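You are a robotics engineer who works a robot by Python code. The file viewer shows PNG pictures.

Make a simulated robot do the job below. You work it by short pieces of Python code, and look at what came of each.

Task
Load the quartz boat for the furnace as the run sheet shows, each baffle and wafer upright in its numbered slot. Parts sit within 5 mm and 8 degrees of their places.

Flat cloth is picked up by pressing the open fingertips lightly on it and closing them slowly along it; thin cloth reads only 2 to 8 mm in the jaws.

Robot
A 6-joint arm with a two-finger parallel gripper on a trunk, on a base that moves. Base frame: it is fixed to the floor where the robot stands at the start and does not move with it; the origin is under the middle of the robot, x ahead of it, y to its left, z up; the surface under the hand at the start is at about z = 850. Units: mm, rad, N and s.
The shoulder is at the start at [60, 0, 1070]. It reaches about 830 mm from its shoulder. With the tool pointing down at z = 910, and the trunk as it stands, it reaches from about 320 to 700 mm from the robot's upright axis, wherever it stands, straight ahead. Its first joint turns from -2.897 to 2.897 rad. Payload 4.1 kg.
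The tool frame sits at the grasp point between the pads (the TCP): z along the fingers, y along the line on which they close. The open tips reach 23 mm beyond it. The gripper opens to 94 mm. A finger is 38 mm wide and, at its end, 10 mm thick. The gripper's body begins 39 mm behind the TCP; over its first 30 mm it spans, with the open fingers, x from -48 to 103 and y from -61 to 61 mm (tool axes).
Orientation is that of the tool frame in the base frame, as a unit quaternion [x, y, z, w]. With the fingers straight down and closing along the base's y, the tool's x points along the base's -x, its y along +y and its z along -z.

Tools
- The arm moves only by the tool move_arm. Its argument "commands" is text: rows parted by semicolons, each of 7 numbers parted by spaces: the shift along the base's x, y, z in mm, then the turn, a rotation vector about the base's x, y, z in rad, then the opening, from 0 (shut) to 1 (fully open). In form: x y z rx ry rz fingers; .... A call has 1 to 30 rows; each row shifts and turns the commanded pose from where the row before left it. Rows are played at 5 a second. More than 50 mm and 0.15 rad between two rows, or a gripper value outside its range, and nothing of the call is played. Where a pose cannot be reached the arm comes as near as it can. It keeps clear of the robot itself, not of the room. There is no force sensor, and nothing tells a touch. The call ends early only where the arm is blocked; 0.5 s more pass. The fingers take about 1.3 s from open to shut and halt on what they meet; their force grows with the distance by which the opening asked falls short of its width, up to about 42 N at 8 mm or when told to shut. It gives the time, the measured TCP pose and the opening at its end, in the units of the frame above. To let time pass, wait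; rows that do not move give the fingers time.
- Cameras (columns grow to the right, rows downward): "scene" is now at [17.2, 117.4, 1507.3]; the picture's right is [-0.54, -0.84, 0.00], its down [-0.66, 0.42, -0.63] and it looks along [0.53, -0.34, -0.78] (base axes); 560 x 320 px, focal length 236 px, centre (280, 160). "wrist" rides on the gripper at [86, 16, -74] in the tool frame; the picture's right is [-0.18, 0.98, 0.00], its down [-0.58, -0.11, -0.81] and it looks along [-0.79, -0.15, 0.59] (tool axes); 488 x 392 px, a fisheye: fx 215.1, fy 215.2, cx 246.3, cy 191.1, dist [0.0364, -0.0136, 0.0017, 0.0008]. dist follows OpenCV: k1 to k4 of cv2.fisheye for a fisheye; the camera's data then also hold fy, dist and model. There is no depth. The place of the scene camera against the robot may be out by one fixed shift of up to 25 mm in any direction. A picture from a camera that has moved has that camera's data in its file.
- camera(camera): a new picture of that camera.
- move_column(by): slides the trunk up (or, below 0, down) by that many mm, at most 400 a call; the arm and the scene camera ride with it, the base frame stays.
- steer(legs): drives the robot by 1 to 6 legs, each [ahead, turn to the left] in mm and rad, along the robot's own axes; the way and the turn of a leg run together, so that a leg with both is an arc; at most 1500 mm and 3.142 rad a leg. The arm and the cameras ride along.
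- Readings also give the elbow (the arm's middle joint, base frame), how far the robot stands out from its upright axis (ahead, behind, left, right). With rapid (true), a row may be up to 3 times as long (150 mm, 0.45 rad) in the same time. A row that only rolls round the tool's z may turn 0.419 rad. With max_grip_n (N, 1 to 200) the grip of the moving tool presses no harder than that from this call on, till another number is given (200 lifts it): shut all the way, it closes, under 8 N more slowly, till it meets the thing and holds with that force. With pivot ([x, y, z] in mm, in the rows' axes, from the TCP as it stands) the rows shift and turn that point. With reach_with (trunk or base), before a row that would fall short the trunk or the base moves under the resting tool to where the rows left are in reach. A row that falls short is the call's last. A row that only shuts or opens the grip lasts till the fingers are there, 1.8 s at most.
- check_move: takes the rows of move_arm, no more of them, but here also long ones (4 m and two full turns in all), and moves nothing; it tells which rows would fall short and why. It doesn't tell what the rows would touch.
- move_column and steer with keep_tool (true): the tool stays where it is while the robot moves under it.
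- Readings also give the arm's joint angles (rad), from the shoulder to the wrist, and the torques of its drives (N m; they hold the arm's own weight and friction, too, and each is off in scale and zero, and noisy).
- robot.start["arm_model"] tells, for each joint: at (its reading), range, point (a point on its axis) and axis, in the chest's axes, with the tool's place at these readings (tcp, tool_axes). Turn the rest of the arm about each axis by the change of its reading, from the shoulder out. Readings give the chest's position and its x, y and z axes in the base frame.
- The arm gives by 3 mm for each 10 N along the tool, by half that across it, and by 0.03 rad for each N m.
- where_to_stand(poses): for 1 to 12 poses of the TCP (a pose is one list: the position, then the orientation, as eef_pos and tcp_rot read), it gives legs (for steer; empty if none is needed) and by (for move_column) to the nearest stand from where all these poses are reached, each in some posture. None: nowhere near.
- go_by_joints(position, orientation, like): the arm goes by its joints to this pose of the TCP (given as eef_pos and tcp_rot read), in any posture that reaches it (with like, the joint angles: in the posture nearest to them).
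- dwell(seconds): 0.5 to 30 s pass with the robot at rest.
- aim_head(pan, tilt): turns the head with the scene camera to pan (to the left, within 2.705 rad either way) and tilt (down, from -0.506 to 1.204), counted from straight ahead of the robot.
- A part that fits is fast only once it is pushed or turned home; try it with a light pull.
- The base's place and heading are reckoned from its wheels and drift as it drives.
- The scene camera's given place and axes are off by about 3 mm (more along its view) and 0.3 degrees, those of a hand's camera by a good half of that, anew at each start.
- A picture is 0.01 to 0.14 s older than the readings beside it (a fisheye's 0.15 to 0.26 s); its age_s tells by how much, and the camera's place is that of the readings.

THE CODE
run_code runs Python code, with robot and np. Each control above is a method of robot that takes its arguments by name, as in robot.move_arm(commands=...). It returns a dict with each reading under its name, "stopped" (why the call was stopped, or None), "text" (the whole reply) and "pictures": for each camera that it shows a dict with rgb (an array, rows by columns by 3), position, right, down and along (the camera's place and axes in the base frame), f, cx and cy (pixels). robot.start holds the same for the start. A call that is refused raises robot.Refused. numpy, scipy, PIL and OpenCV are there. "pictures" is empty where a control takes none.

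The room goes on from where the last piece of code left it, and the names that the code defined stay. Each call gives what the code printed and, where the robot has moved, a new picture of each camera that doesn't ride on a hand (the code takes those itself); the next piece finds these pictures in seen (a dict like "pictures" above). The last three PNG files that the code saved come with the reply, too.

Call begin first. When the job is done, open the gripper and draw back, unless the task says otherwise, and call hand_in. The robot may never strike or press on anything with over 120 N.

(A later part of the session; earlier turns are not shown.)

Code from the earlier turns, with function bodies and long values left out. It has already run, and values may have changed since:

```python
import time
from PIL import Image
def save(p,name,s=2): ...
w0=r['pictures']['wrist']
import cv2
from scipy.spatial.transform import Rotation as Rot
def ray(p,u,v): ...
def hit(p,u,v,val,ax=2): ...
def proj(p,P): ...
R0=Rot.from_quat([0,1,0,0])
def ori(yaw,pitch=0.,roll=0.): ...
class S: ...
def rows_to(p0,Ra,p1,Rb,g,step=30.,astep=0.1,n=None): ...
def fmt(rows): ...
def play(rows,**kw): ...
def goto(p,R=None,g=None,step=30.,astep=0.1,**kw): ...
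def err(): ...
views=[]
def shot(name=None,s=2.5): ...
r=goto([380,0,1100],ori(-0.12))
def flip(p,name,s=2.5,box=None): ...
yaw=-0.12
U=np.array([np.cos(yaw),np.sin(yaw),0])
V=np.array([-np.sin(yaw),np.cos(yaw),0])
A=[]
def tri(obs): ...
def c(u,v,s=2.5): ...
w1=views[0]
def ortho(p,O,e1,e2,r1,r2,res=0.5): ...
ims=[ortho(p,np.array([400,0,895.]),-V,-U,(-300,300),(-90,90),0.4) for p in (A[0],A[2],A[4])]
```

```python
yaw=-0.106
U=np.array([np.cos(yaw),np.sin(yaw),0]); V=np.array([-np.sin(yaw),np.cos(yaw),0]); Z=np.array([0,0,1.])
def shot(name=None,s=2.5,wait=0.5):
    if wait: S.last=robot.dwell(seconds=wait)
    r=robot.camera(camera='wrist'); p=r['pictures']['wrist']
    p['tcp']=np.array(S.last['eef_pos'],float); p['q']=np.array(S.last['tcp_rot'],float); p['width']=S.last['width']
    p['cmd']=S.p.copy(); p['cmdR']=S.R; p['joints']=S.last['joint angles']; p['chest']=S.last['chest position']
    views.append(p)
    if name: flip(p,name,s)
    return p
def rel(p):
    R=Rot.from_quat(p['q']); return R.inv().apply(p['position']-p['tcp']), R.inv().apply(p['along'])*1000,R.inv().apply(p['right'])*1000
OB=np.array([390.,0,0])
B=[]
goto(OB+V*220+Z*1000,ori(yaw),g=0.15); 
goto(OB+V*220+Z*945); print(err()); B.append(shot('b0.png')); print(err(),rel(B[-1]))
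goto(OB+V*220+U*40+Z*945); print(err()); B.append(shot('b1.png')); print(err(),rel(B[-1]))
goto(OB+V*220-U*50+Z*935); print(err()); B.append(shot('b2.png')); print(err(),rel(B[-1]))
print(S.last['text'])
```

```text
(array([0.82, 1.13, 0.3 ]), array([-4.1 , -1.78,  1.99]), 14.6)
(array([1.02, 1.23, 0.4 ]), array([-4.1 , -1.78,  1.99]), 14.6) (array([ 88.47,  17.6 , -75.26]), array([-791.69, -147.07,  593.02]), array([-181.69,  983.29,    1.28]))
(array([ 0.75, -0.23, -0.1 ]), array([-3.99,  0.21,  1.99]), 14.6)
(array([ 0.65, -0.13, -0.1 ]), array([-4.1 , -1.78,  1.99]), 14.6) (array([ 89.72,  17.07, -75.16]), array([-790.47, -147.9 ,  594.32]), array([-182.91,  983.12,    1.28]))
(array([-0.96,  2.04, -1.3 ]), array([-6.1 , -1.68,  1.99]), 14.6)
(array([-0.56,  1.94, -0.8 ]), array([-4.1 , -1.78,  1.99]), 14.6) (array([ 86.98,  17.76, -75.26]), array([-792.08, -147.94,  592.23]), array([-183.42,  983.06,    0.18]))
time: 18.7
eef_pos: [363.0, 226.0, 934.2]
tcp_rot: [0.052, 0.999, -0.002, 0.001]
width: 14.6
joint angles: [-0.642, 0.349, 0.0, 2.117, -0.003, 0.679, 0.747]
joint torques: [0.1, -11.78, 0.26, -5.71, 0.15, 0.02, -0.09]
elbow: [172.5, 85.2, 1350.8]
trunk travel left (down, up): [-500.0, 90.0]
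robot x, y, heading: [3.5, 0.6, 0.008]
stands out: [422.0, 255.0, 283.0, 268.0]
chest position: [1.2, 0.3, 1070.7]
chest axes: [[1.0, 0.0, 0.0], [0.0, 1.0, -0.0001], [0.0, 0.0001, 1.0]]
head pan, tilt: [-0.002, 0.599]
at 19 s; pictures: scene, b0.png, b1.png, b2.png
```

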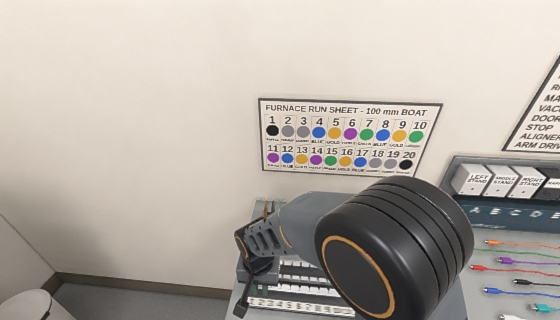

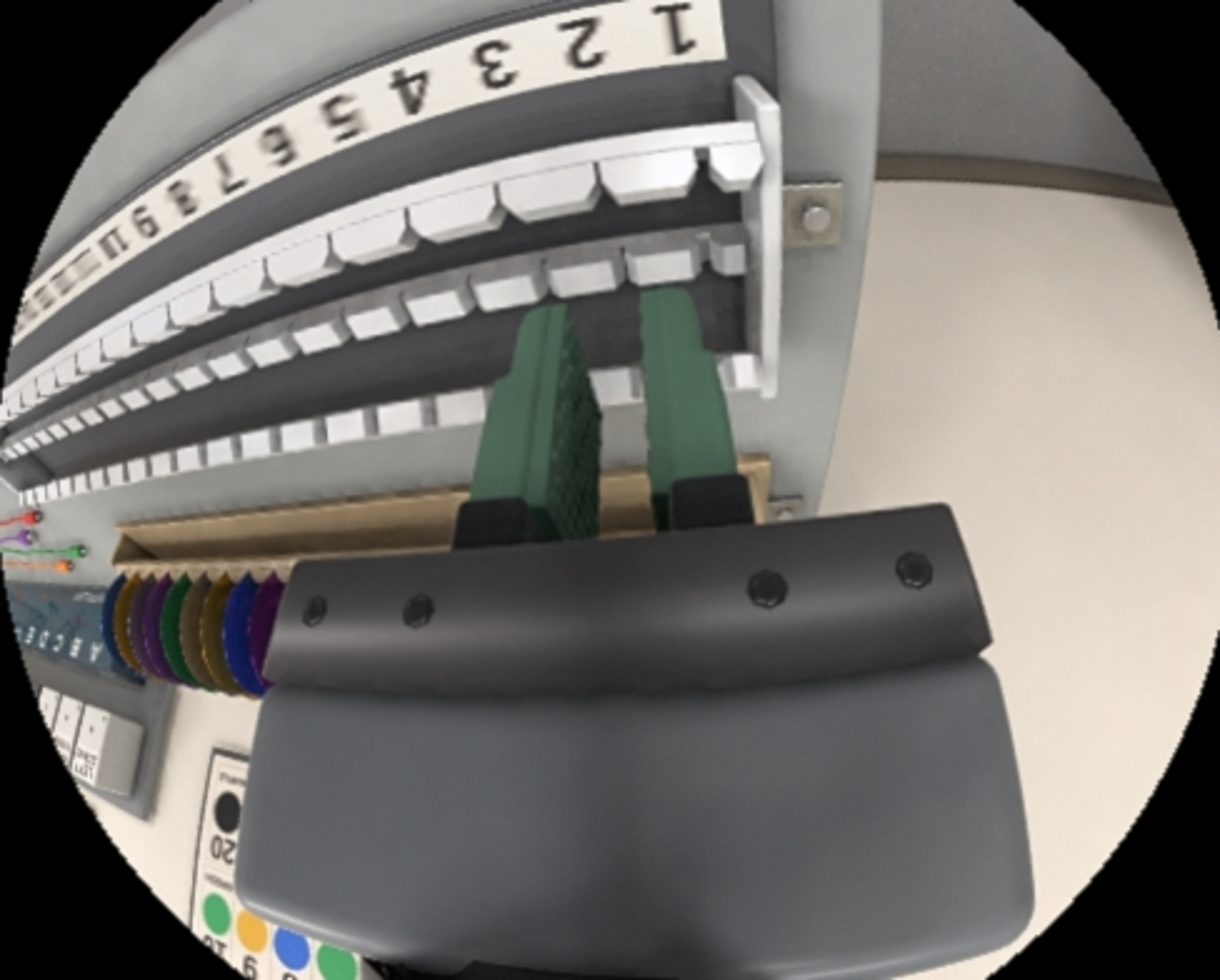

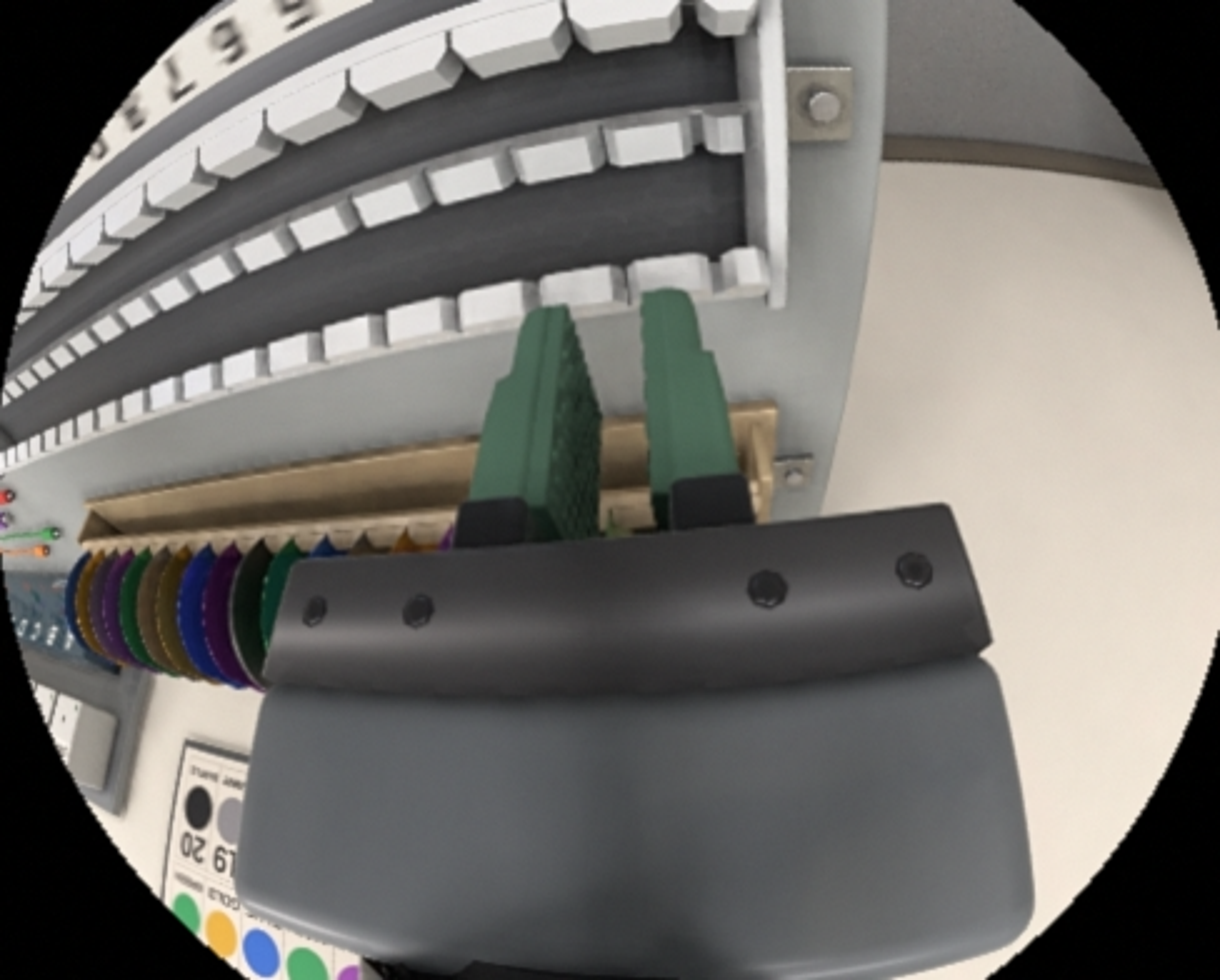

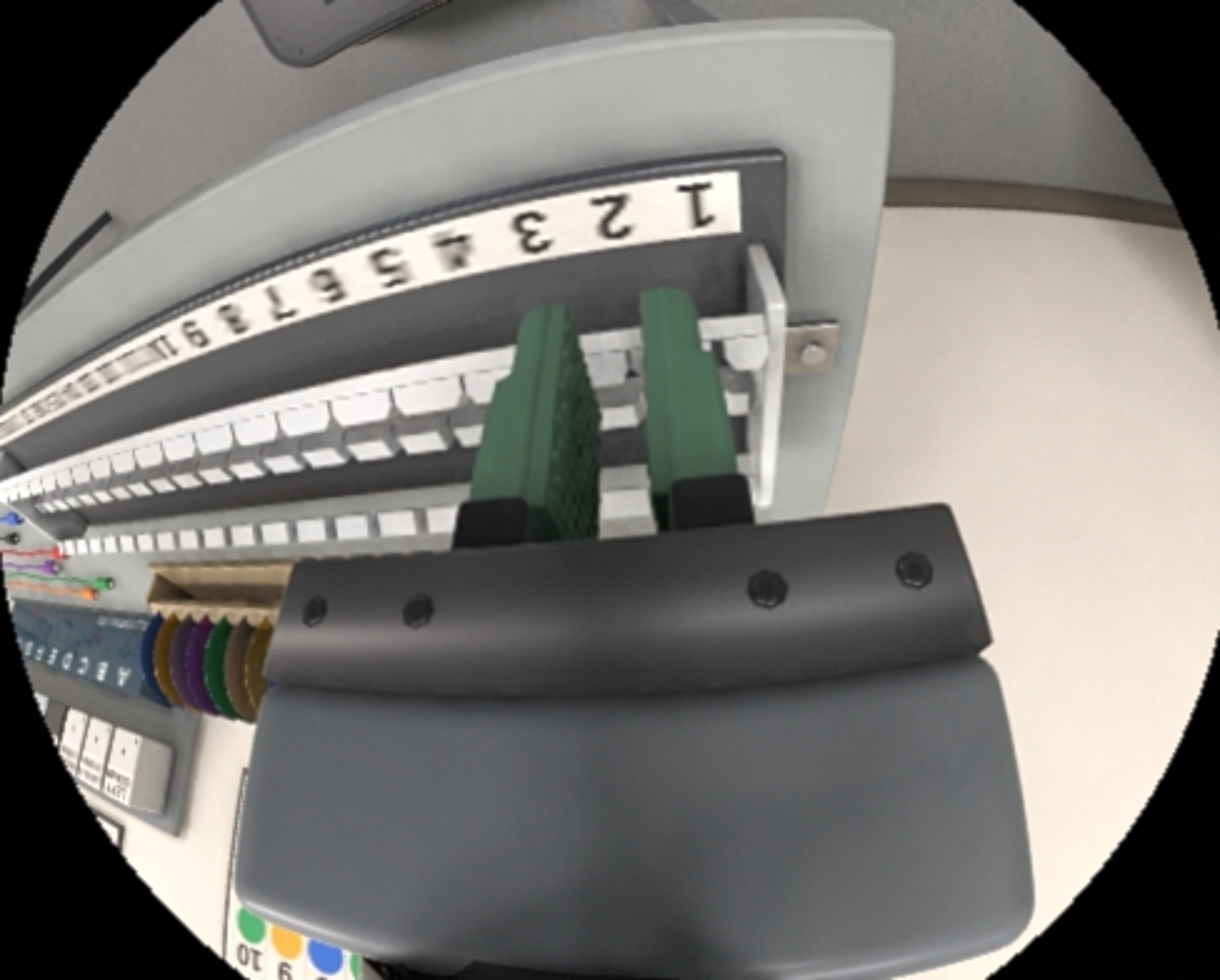

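```python
goto(OB+V*220+U*0+Z*945)
for t in (150,75,0,-75,-150,-240):
    goto(OB+V*t+U*15+Z*945); B.append(shot()); print(t,err())
goto(OB+V*-240-U*30+Z*945); B.append(shot()); print(err())
flip(B[0],'z0.png',8,(180,20,350,170))
flip(B[1],'z1.png',8,(180,0,350,140))
flip(B[8],'z2.png',8,(200,0,370,150))
```

```text
150 (array([ 1.51,  1.23, -0.7 ]), array([0.  , 0.  , 3.99]), 14.6)
75 (array([1.35, 0.81, 0.8 ]), array([0.  , 0.  , 3.99]), 14.6)
0 (array([1.98, 0.79, 1.4 ]), array([0.  , 0.  , 3.99]), 14.6)
-75 (array([ 1.82, -0.73,  0.9 ]), array([0.  , 0.  , 3.99]), 14.6)
-150 (array([0.25, 1.25, 1.  ]), array([0.  , 0.  , 3.99]), 14.6)
-240 (array([0.88, 0.74, 0.4 ]), array([0.  , 0.  , 3.99]), 14.6)
(array([ 0.42,  1.48, -0.7 ]), array([0.  , 0.  , 3.99]), 14.6)
at 30 s; pictures: scene, z0.png, z1.png, z2.png
```

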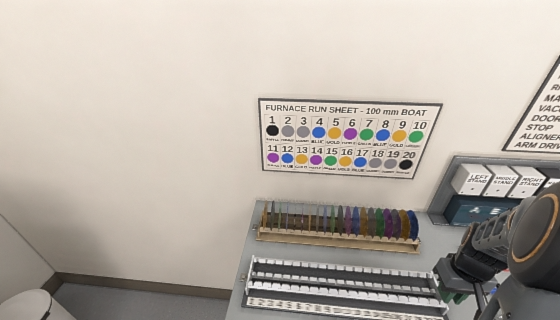

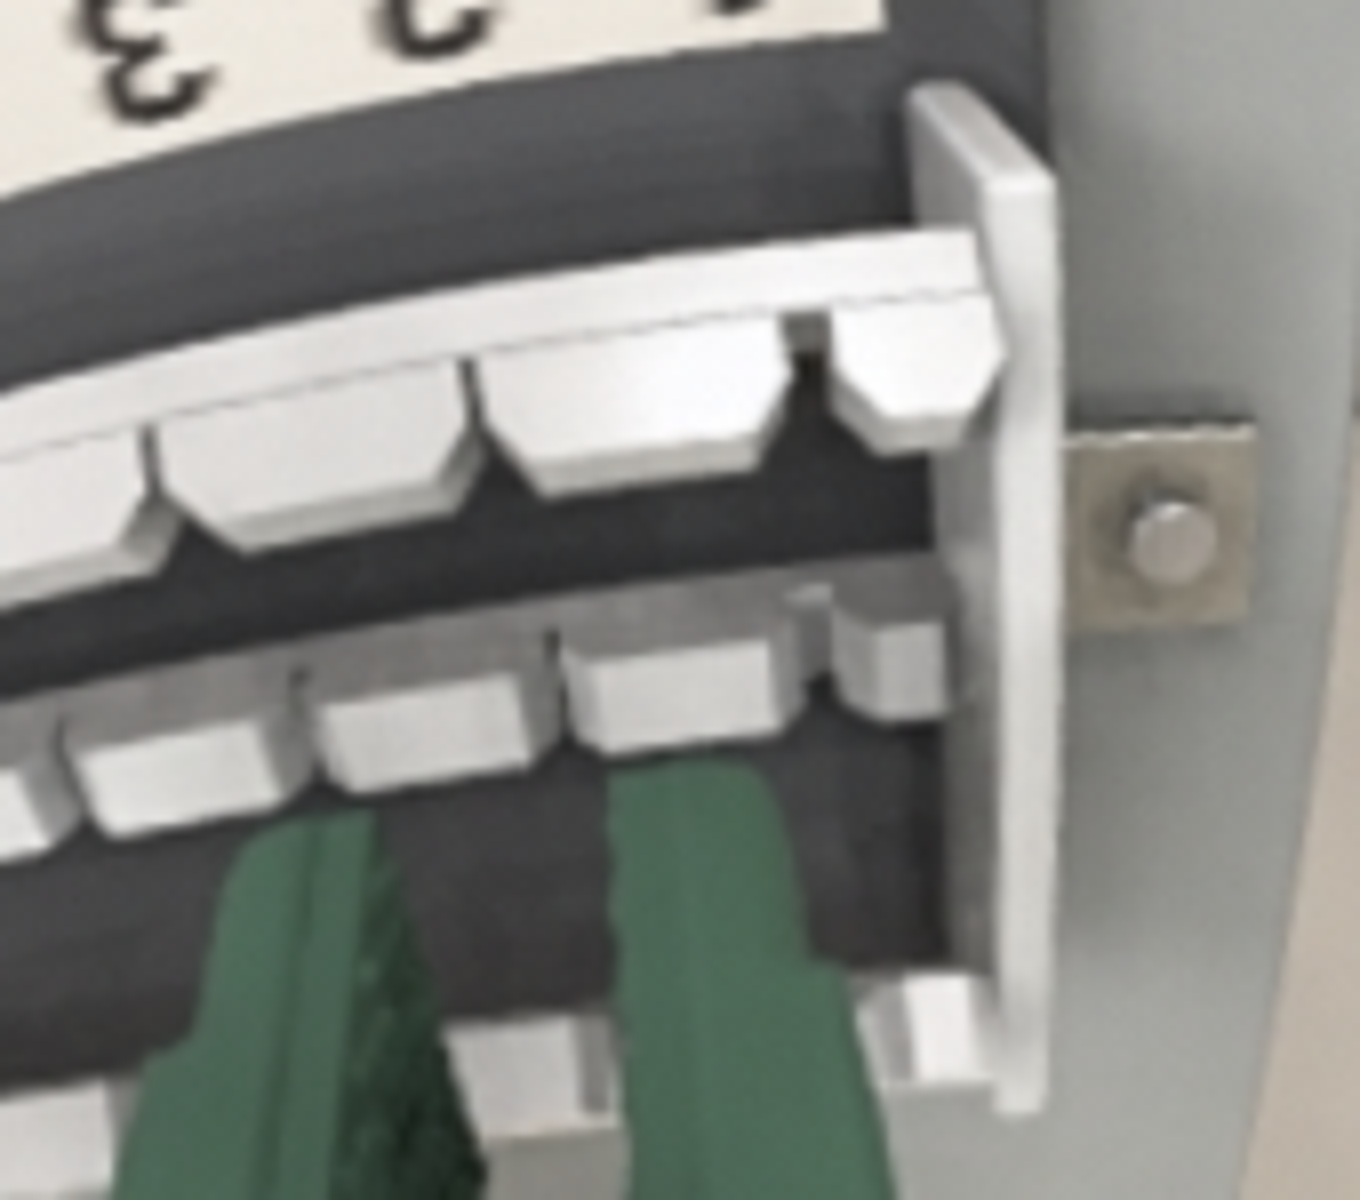

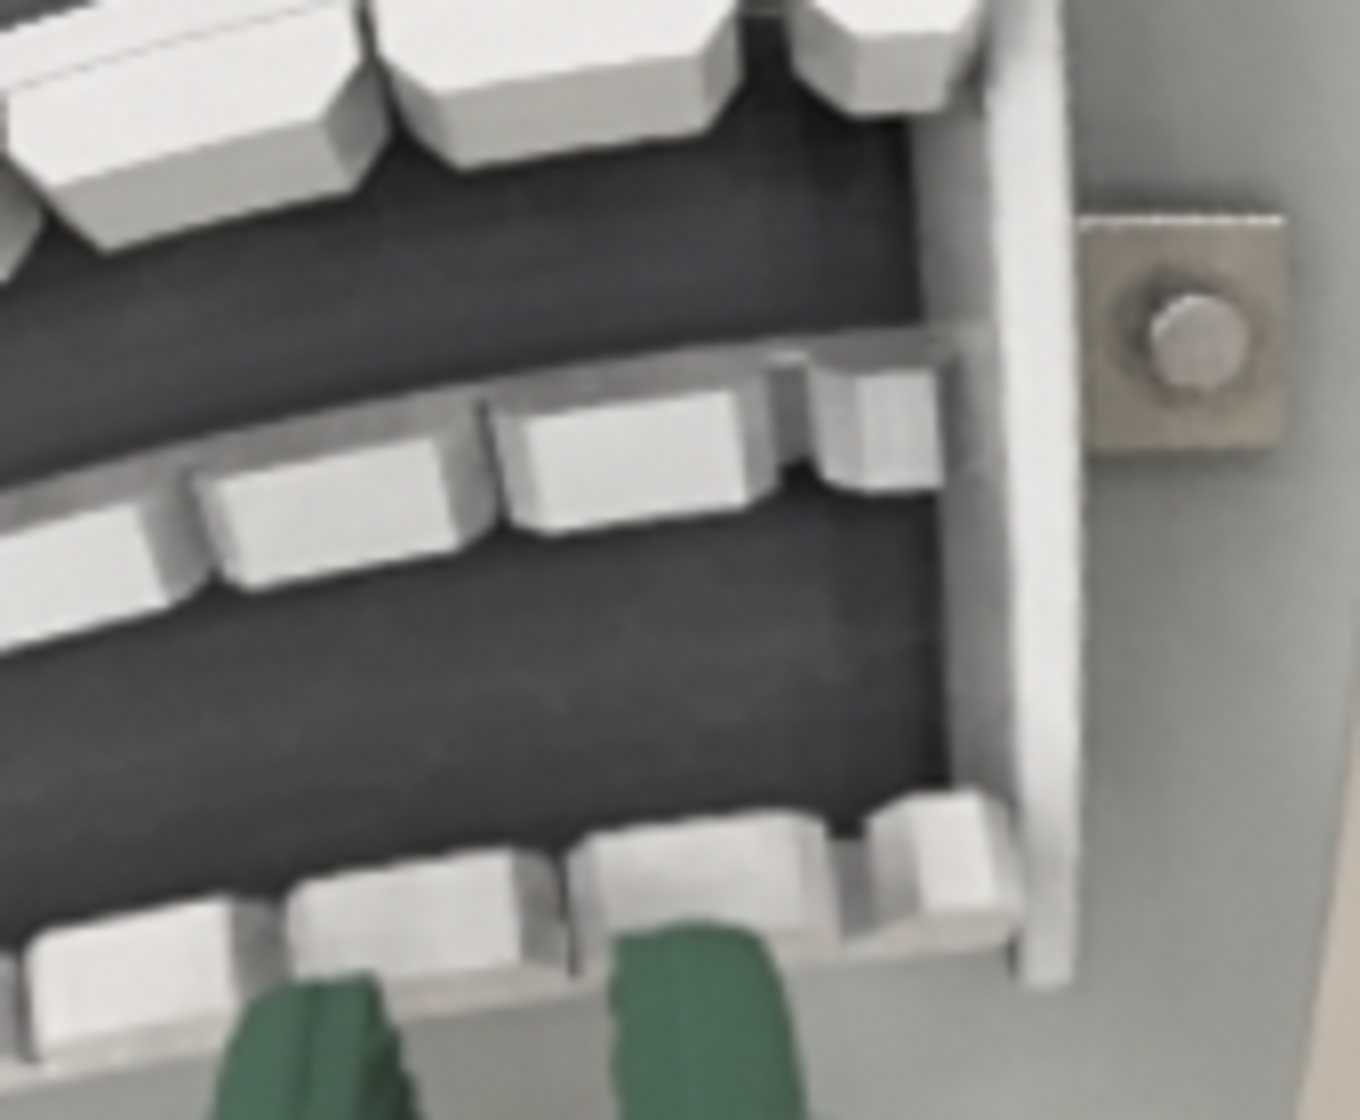

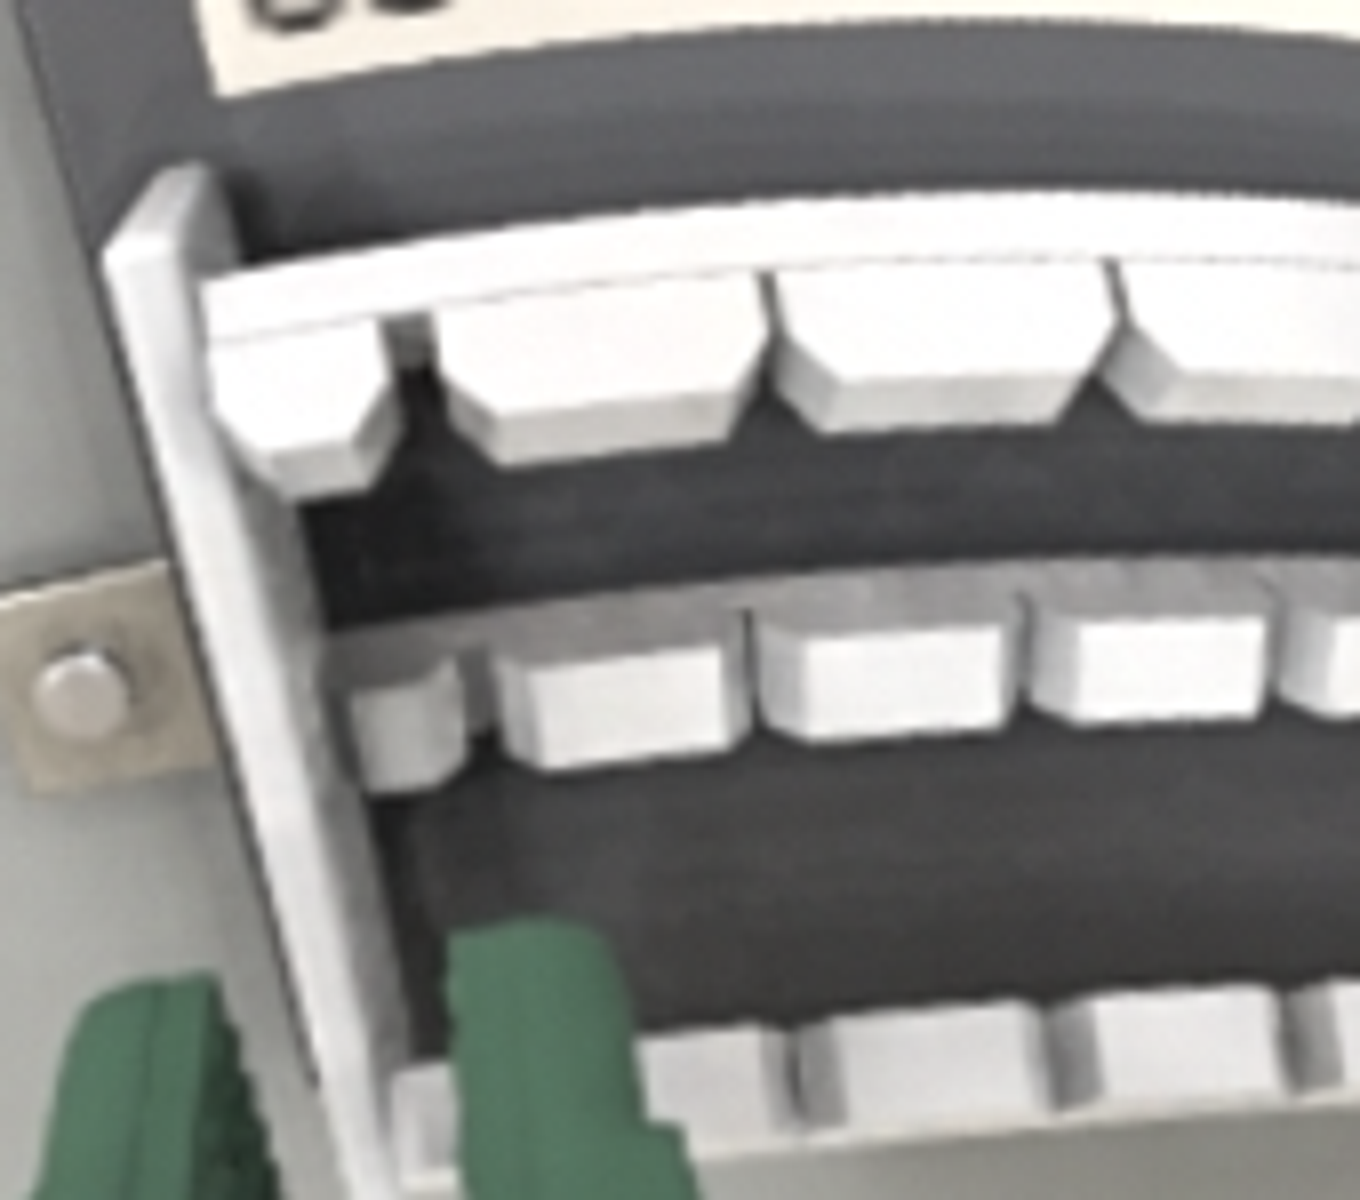

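```python
from scipy.optimize import least_squares
def zc_(box,s): return lambda x,y:(box[0]+(x+.5)/s-.5, box[1]+(y+.5)/s-.5)
# boat params
names=['x0','y0','zc','yaw','pitch','alpha','w','a','b','c','g','m','gb','wb']
P0=dict(x0=390,y0=10,zc=918,yaw=-0.106,pitch=25,alpha=0.95,w=8,a=4,b=8,c=4,g=0.65,m=4,gb=2,wb=8)
def slot_v(P,i): return (10.5-i)*P['pitch']
def bpt(P,rail,i,side,lvl,tan):
    # rail -1 near,0 bottom,1 far ; slot i ; side +1 toward left(+v); lvl 0 floor,1 chamfer start,2 tip,-1 back ; tan +-1 toward +u
    g=P['gb'] if i in(1,20) else P['g']
    dv={0:g,1:g,2:g+P['m']-P['g'],-1:g}[lvl]; r={0:50,1:50-P['a'],2:50-P['b'],-1:50+P['c']}[lvl]
    al=rail*P['alpha']; t=tan*(P['w'] if rail else P['wb'])/2
    u=r*np.sin(al)+t*np.cos(al); z=-r*np.cos(al)+t*np.sin(al)
    return np.array([u,slot_v(P,i)+side*dv,z])
def b2w(P,X):
    X=np.asarray(X,float); c_,s_=np.cos(P['yaw']),np.sin(P['yaw'])
    return np.stack([P['x0']+c_*X[...,0]-s_*X[...,1],P['y0']+s_*X[...,0]+c_*X[...,1],P['zc']+X[...,2]],-1)
obs=[]
f0=zc_((180,20),8);f1=zc_((180,0),8);f2=zc_((200,0),8)
def add(p,f,L):
    for k,xy in L: obs.append((p,k,f(*xy)))
add(B[0],f0,[((-1,1,-1,0,-1),(780,316)),((-1,2,1,0,-1),(478,358)),((-1,1,-1,1,-1),(788,372)),((-1,2,1,1,-1),(485,415)),
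 ((-1,1,-1,2,-1),(755,432)),((-1,2,1,2,-1),(530,463)),((-1,1,-1,2,1),(755,468)),((-1,2,1,2,1),(545,497)),((-1,1,1,0,-1),(832,310)),((-1,2,-1,0,-1),(460,361)),
 ((0,1,-1,2,-1),(770,637)),((0,2,1,2,-1),(592,660)),((0,1,-1,2,1),(783,730)),((0,2,1,2,1),(607,753)),((-1,1,-1,-1,-1),(775,243))])
add(B[1],f1,[((-1,1,-1,2,-1),(700,57)),((-1,2,1,2,-1),(440,92)),((-1,1,-1,2,1),(705,132)),((-1,2,1,2,1),(462,170)),
 ((0,1,-1,2,-1),(732,391)),((0,2,1,2,-1),(528,415)),((0,1,-1,2,1),(745,507)),((0,2,1,2,1),(548,535)),
 ((1,2,-1,2,-1),(510,848)),((1,3,1,2,-1),(305,878)),((1,2,-1,2,1),(521,962))])
add(B[8],f2,[((-1,20,1,2,-1),(497,412)),((-1,19,-1,2,-1),(730,386)),((-1,20,1,2,1),(500,466)),((-1,19,-1,2,1),(725,440)),((-1,20,1,0,-1),(435,314)),((-1,19,-1,0,-1),(755,277)),((-1,19,1,0,-1),(777,275)),
 ((0,20,1,2,-1),(532,664)),((0,19,-1,2,-1),(720,645)),((0,20,1,2,1),(545,772)),((0,19,-1,2,1),(730,750)),
 ((1,19,1,2,-1),(833,1018)),((1,18,-1,2,-1),(1035,1000)),((1,19,1,2,1),(848,1097)),((1,18,-1,2,1),(1052,1080))])
def res(x):
    P=dict(zip(names,x))
    r=[proj(p,b2w(P,bpt(P,*k)))-uv for p,k,uv in obs]
    return np.concatenate(r+[[(P['zc']-918)*0.001]])
sol=least_squares(res,[P0[n] for n in names]); PB=dict(zip(names,sol.x)); print({k:round(v,3) for k,v in PB.items()}); print(res(sol.x)[:-1].reshape(-1,2).T)
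```

```text
{'x0': np.float64(388.869), 'y0': np.float64(12.778), 'zc': np.float64(925.957), 'yaw': np.float64(-0.103), 'pitch': np.float64(24.994), 'alpha': np.float64(0.825), 'w': np.float64(8.596), 'a': np.float64(4.707), 'b': np.float64(8.671), 'c': np.float64(5.71), 'g': np.float64(0.583), 'm': np.float64(3.706), 'gb': np.float64(2.043), 'wb': np.float64(10.257)}
[[-0.59 -1.08 -0.33 -0.94 -0.57 -0.35 -0.46 -0.37 -0.08 -0.8  -0.23 -0.56 -0.5  -0.16 -1.51  0.71  0.48  0.78  0.6   1.2   0.38  1.6   0.89  0.63  0.52  0.84 -0.16  0.28  0.36 -0.1  -0.41 -0.07
  -0.74  0.26  0.58  0.53  0.27  0.99 -1.11  0.71 -1.6 ]
 [-0.3   0.15 -0.04  0.23 -0.64 -0.47 -0.51 -0.39 -0.34  0.13  0.95  1.12  1.2   1.16  0.28 -0.28  0.55 -0.49 -0.45 -0.18  0.7   0.36  0.49 -0.21  0.49 -2.05  0.2  -0.05 -0.46 -0.52 -0.03 -0.25
  -0.17  0.68  0.19  0.11  0.12 -1.01 -0.88  0.65  0.58]]
at 30 s; pictures: none, as the robot has not moved
```

```python
from scipy.ndimage import map_coordinates, gaussian_filter
def boat_edges(ilo=1,ihi=19):
    E=[] # (keyA,keyB,keyInside(2 keys averaged),fracs)
    for i in range(max(1,ilo),min(19,ihi)+1):
        L=lambda rail,l,t:(rail,i,-1,l,t); Rr=lambda rail,l,t:(rail,i+1,1,l,t)
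        ins=(L(-1,1,-1),Rr(-1,1,-1))
        E+= [(L(-1,1,-1),L(-1,2,-1),ins,(.5,)),(Rr(-1,1,-1),Rr(-1,2,-1),ins,(.5,)),(L(-1,2,-1),Rr(-1,2,-1),ins,(.25,.75)),
             (L(-1,0,-1),L(-1,1,-1),ins,(.5,)),(Rr(-1,0,-1),Rr(-1,1,-1),ins,(.5,)),(L(-1,-1,-1),Rr(-1,-1,-1),ins,(.5,)),
             (L(-1,2,1),Rr(-1,2,1),(L(-1,2,-1),Rr(-1,2,-1)),(.25,.75))]
        for rail in (0,1):
            ins=(L(rail,2,-1),Rr(rail,2,1))
            E+=[(L(rail,2,-1),L(rail,2,1),ins,(.33,.67)),(Rr(rail,2,-1),Rr(rail,2,1),ins,(.33,.67)),(L(rail,2,-1),Rr(rail,2,-1),ins,(.25,.75)),(L(rail,2,1),Rr(rail,2,1),ins,(.25,.75))]
    out=[]
    for a,b,ins,fr in E:
        for f in fr: out.append((a,b,ins[0],ins[1],f))
    return out
def bptv(P,K):
    K=np.asarray(K); rail,i,side,lvl,tan=K.T
    g=np.where((i==1)|(i==20),P['gb'],P['g']); dv=np.where(lvl==2,g+P['m']-P['g'],g)
    r=np.select([lvl==0,lvl==1,lvl==2],[50,50-P['a'],50-P['b']],50+P['c'])
    al=rail*P['alpha']; t=tan*np.where(rail==0,P['wb'],P['w'])/2
    return np.stack([r*np.sin(al)+t*np.cos(al),(10.5-i)*P['pitch']+side*dv,-r*np.cos(al)+t*np.sin(al)],-1)
def moved(p,d):
    q=dict(p); R=Rot.from_rotvec(np.asarray(d[3:6])/1000)
    q['position']=p['position']+np.asarray(d[:3])
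    for k in('right','down','along'): q[k]=R.apply(p[k])
    return q
def orthonorm(p):
    M=np.stack([p['right'],p['down'],p['along']],1); u_,_,vt=np.linalg.svd(M); M=u_@vt
    p['right'],p['down'],p['along']=M.T; return p
def grip_mask(p):
    m=np.zeros(p['rgb'].shape[:2],np.uint8)
    cv2.fillPoly(m,[np.array([[103,222],[385,198],[420,392],[90,392]])],1)
    rgb=p['rgb'].astype(int); gr=((rgb[...,1]-rgb[...,0])>14)&((rgb[...,1]-rgb[...,2])>5)
    gr[:105]=0
    m|=gr.astype(np.uint8)
    yy,xx=np.mgrid[:392,:488]; m|=(np.hypot(xx-246,yy-191)>236).astype(np.uint8); m[:3]=1
    return cv2.dilate(m,np.ones((7,7),np.uint8))>0
def find_edges(gray,uv,n,rng=2.0,minc=10):
    t=np.stack([-n[:,1],n[:,0]],1); s=np.arange(-rng-.5,rng+.51,.125); prof=0
    for o in(-1,0,1):
        Q=uv[:,None,:]+s[None,:,None]*n[:,None,:]+o*0.8*t[:,None,:]
        prof=prof+map_coordinates(gray,[Q[...,1],Q[...,0]],order=3,mode='nearest')/3
    g=prof[:,8:]-prof[:,:-8]; ss=s[4:-4]   # n points to the bright side
    k=g.argmax(1); ok=(k>0)&(k<len(ss)-1); k=np.clip(k,1,len(ss)-2); ii=np.arange(len(k))
    a,b,c_=g[ii,k-1],g[ii,k],g[ii,k+1]; off=ss[k]+.125*0.5*(a-c_)/np.minimum(a-2*b+c_,-1e-9)
    return off,ok&(b>minc)
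def measure_boat(p,P,rng=2.0,span=75,extra=None):
    vc=(p['position'][:2]-[P['x0'],P['y0']])@[-np.sin(P['yaw']),np.cos(P['yaw'])]
    ic=10.5-vc/25; E=boat_edges(int(np.floor(ic-span/25)),int(np.floor(ic+span/25)))
    Ka,Kb,Kc,Kd=[np.array([e[j] for e in E]) for j in range(4)]; f=np.array([e[4] for e in E])[:,None]
    Xa,Xb=b2w(P,bptv(P,Ka)),b2w(P,bptv(P,Kb)); Xi=b2w(P,(bptv(P,Kc)+bptv(P,Kd))/2); X=Xa+(Xb-Xa)*f
    uv=proj(p,X); t=proj(p,X+(Xb-Xa)*.01)-uv; t/=np.linalg.norm(t,axis=1)[:,None]; n=np.stack([-t[:,1],t[:,0]],1)
    n*=np.sign(((proj(p,Xi)-uv)*n).sum(1))[:,None]
    gray=gaussian_filter(p['rgb'].astype(float).mean(2),0.5); m=grip_mask(p)
    if extra is not None: m=m|extra
    ok=(uv[:,0]>3)&(uv[:,0]<484)&(uv[:,1]>3)&(uv[:,1]<388)
    ui=np.clip(uv.round().astype(int),0,[487,391]); ok&=~m[ui[:,1],ui[:,0]]
    off,ok2=find_edges(gray,uv,n,rng); ok&=ok2
    return dict(Ka=Ka[ok],Kb=Kb[ok],f=f[ok],n=n[ok],uv=(uv+off[:,None]*n)[ok])
def eres(p,P,M):
    X=b2w(P,bptv(P,M['Ka'])*(1-M['f'])+bptv(P,M['Kb'])*M['f'])
    return ((proj(p,X)-M['uv'])*M['n']).sum(1)
for p in views: orthonorm(p)
def rob(r,s=0.35): return np.sign(r)*np.sqrt(np.log1p((r/s)**2))
def fit_boat(VS,P,D=None,iters=(2.5,1.5,1.2)):
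    D=np.zeros((len(VS),6)) if D is None else D
    nm=names+['g']*0
    for rng in iters:
        Ms=[measure_boat(moved(p,d),P,rng) for p,d in zip(VS,D)]
        def res(x):
            Q=dict(zip(nm,x)); Dd=x[len(nm):].reshape(-1,6)
            return np.concatenate([rob(eres(moved(p,d),Q,M)) for p,d,M in zip(VS,Dd,Ms)]+[(Dd/[.8,.8,.8,2.5,2.5,2.5]).ravel()])
        sol=least_squares(res,np.r_[[P[n] for n in nm],D.ravel()],max_nfev=12,x_scale='jac')
        P=dict(zip(nm,map(float,sol.x))); D=sol.x[len(nm):].reshape(-1,6)
        print([len(M['f']) for M in Ms],[round(float(np.median(abs(eres(moved(p,d),P,M)))),2) for p,d,M in zip(VS,D,Ms)])
    return P,D
VS=[B[0],B[1]]+B[3:]
t0=time.time(); PB,D=fit_boat(VS,PB); print(time.time()-t0)
print({k:round(v,4) for k,v in PB.items()}); print(D)
for p,d in zip(VS,D):
    q=moved(p,d); R=p['cmdR']; print(R.inv().apply(q['position']-p['cmd']),R.inv().apply(q['along'])*1000,R.inv().apply(q['right'])*1000, R.inv().apply(q['position']-p['tcp']))
def overlay(p,segs,name,s=6,box=(150,0,370,190),pts=None):
    im=np.array(Image.fromarray(p['rgb']).crop(box).resize(((box[2]-box[0])*s,(box[3]-box[1])*s),Image.BICUBIC))
    for sg in segs:
        uv=(proj(p,np.asarray(sg))-box[:2]+.5)*s-.5
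        cv2.polylines(im,[(uv*16).astype(np.int32)],False,(255,0,0),1,cv2.LINE_AA,4)
    if pts is not None:
        for uv in pts: cv2.circle(im,tuple(((uv-box[:2]+.5)*s-.5).round().astype(int)),2,(0,255,255),-1)
    if name: Image.fromarray(im).save(name)
    return im
def boat_segs(P): return [b2w(P,bptv(P,[e[0],e[1]])) for e in boat_edges()]
overlay(moved(VS[4],D[4]),boat_segs(PB),'o.png')
```

```text
[67, 86, 141, 130, 113, 137, 135, 88, 24] [0.15, 0.15, 0.15, 0.18, 0.15, 0.16, 0.13, 0.14, 0.11]
[71, 88, 150, 151, 149, 146, 146, 87, 73] [0.14, 0.13, 0.14, 0.14, 0.14, 0.14, 0.14, 0.13, 0.3]
[71, 87, 151, 153, 151, 146, 147, 88, 83] [0.14, 0.13, 0.15, 0.13, 0.14, 0.14, 0.14, 0.13, 0.22]
11.596277952194214
{'x0': 390.4611, 'y0': 11.8634, 'zc': 919.5336, 'yaw': -0.108, 'pitch': 25.0247, 'alpha': 0.907, 'w': 10.376, 'a': 6.347, 'b': 10.3564, 'c': 4.2114, 'g': 0.6821, 'm': 3.5134, 'gb': 1.9181, 'wb': 10.2508}
[[ 0.28 -0.47  0.44 -0.25  0.22  1.3 ]
 [ 1.78  0.03 -0.48  0.6   0.09  1.54]
 [ 0.42 -0.12  0.25 -2.79  1.4   2.  ]
 [-0.33  0.01  0.81 -0.42  1.82  0.06]
 [-0.32  1.01 -0.21 -0.11  1.04  0.92]
 [-0.87 -0.8   0.16 -0.69  1.82  0.96]
 [ 0.04 -0.   -0.2  -1.03  1.37  1.17]
 [-0.88 -0.66 -1.13 -1.37  3.   -0.12]
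 [-0.11  1.    0.36  1.25 -0.04  0.26]]
[ 87.46  18.62 -75.84] [-793.32 -146.91  590.81] [-178.5   983.93    4.98] [ 88.35  17.28 -75.44]
[ 87.5   17.34 -74.32] [-792.25 -147.04  592.21] [-179.44  983.76    4.21] [ 88.16  17.4  -74.42]
[ 87.26  17.98 -74.45] [-792.25 -146.21  592.42] [-179.66  983.72    2.51] [ 88.64  16.59 -75.15]
[ 87.18  17.09 -75.71] [-792.35 -146.77  592.14] [-180.07  983.65    2.86] [ 88.43  16.15 -74.91]
[ 86.46  17.34 -76.59] [-791.66 -146.23  593.21] [-179.83  983.69    2.49] [ 88.35  16.35 -75.19]
[ 87.76  16.27 -74.96] [-791.59 -147.14  593.08] [-180.49  983.57    3.12] [ 89.65  16.81 -74.06]
[ 88.01  17.13 -75.9 ] [-792.12 -145.82  592.69] [-179.68  983.72    1.88] [ 88.13  15.86 -74.9 ]
[ 88.22  18.15 -74.87] [-791.82 -147.47  592.68] [-180.67  983.54    3.35] [ 89.01  17.32 -74.47]
[ 88.22  18.35 -74.26] [-792.59 -145.89  592.04] [-180.65  983.55    0.51] [ 88.49  16.83 -74.96]
at 30 s; pictures: o.png
```

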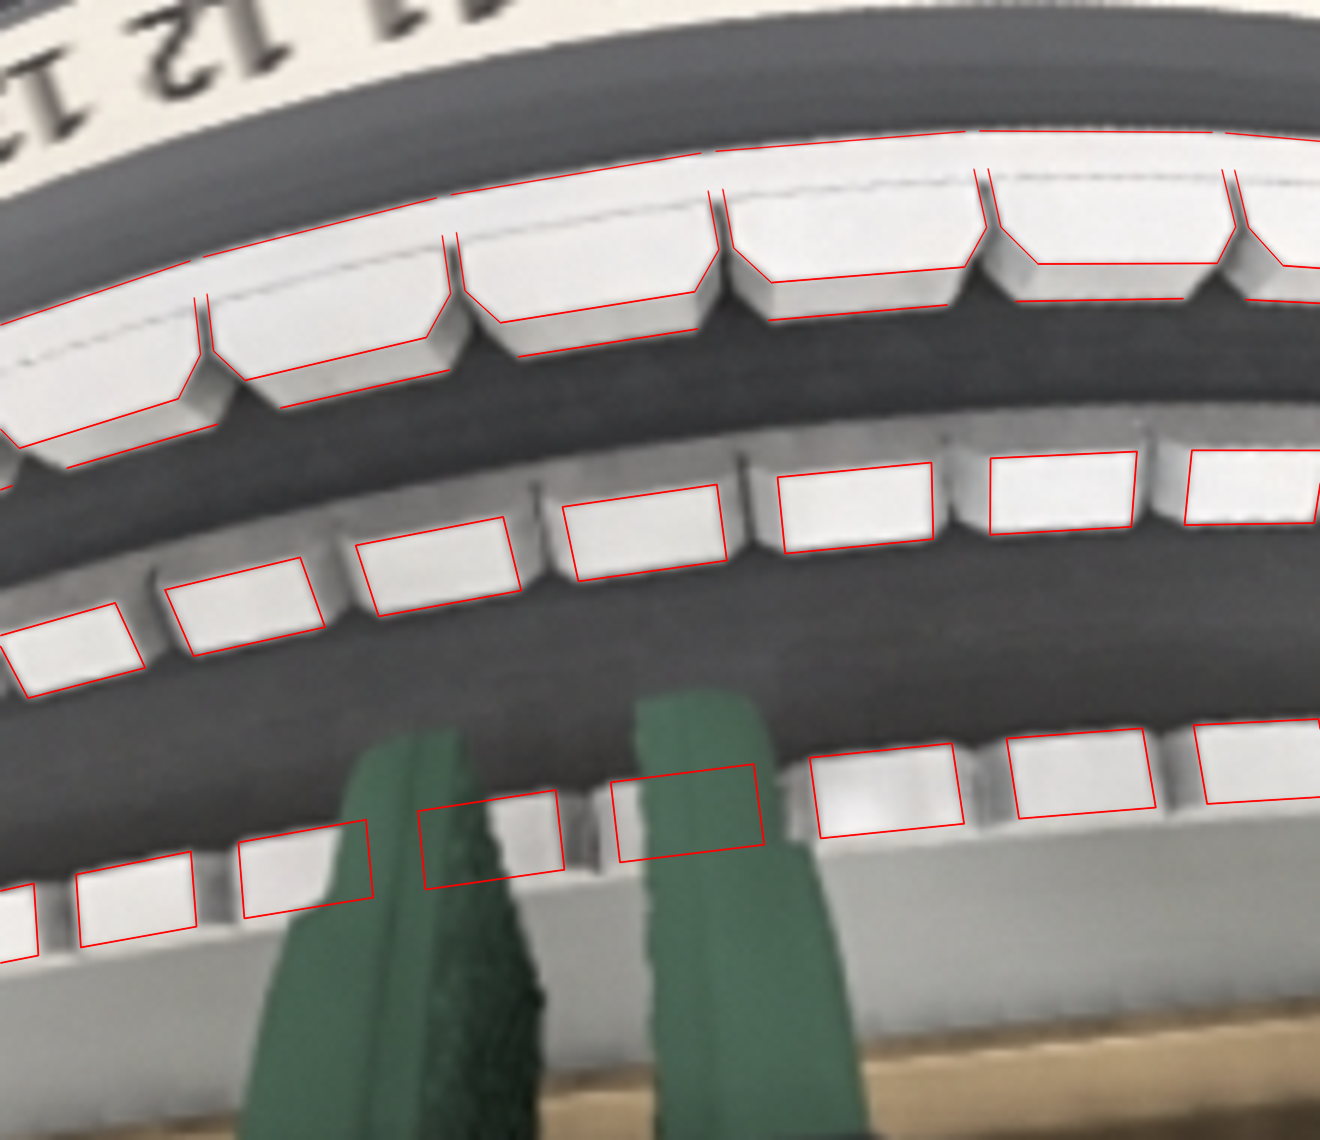

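```python
goto(OB+V*-240-U*30+Z*1010)
goto([395,-300,1010])
def grip(g,n=1,**kw):
    return play([[0,0,0,0,0,0,g]]*n,**kw)
F={}
for g in (0.15,0.0,0.10,0.5,0.9):
    grip(g); F[g]=shot(wait=0.8); print(g,S.last['width'])
flip(F[0.0],'z0.png',9,(180,100,320,230)); flip(F[0.10],'z1.png',9,(180,100,320,230)); flip(F[0.9],'z2.png',5,(100,90,420,240))
```

```text
0.15 14.6
0.0 0.1
0.1 10.1
0.5 47.1
0.9 85.0
at 41 s; pictures: scene, z0.png, z1.png, z2.png
```

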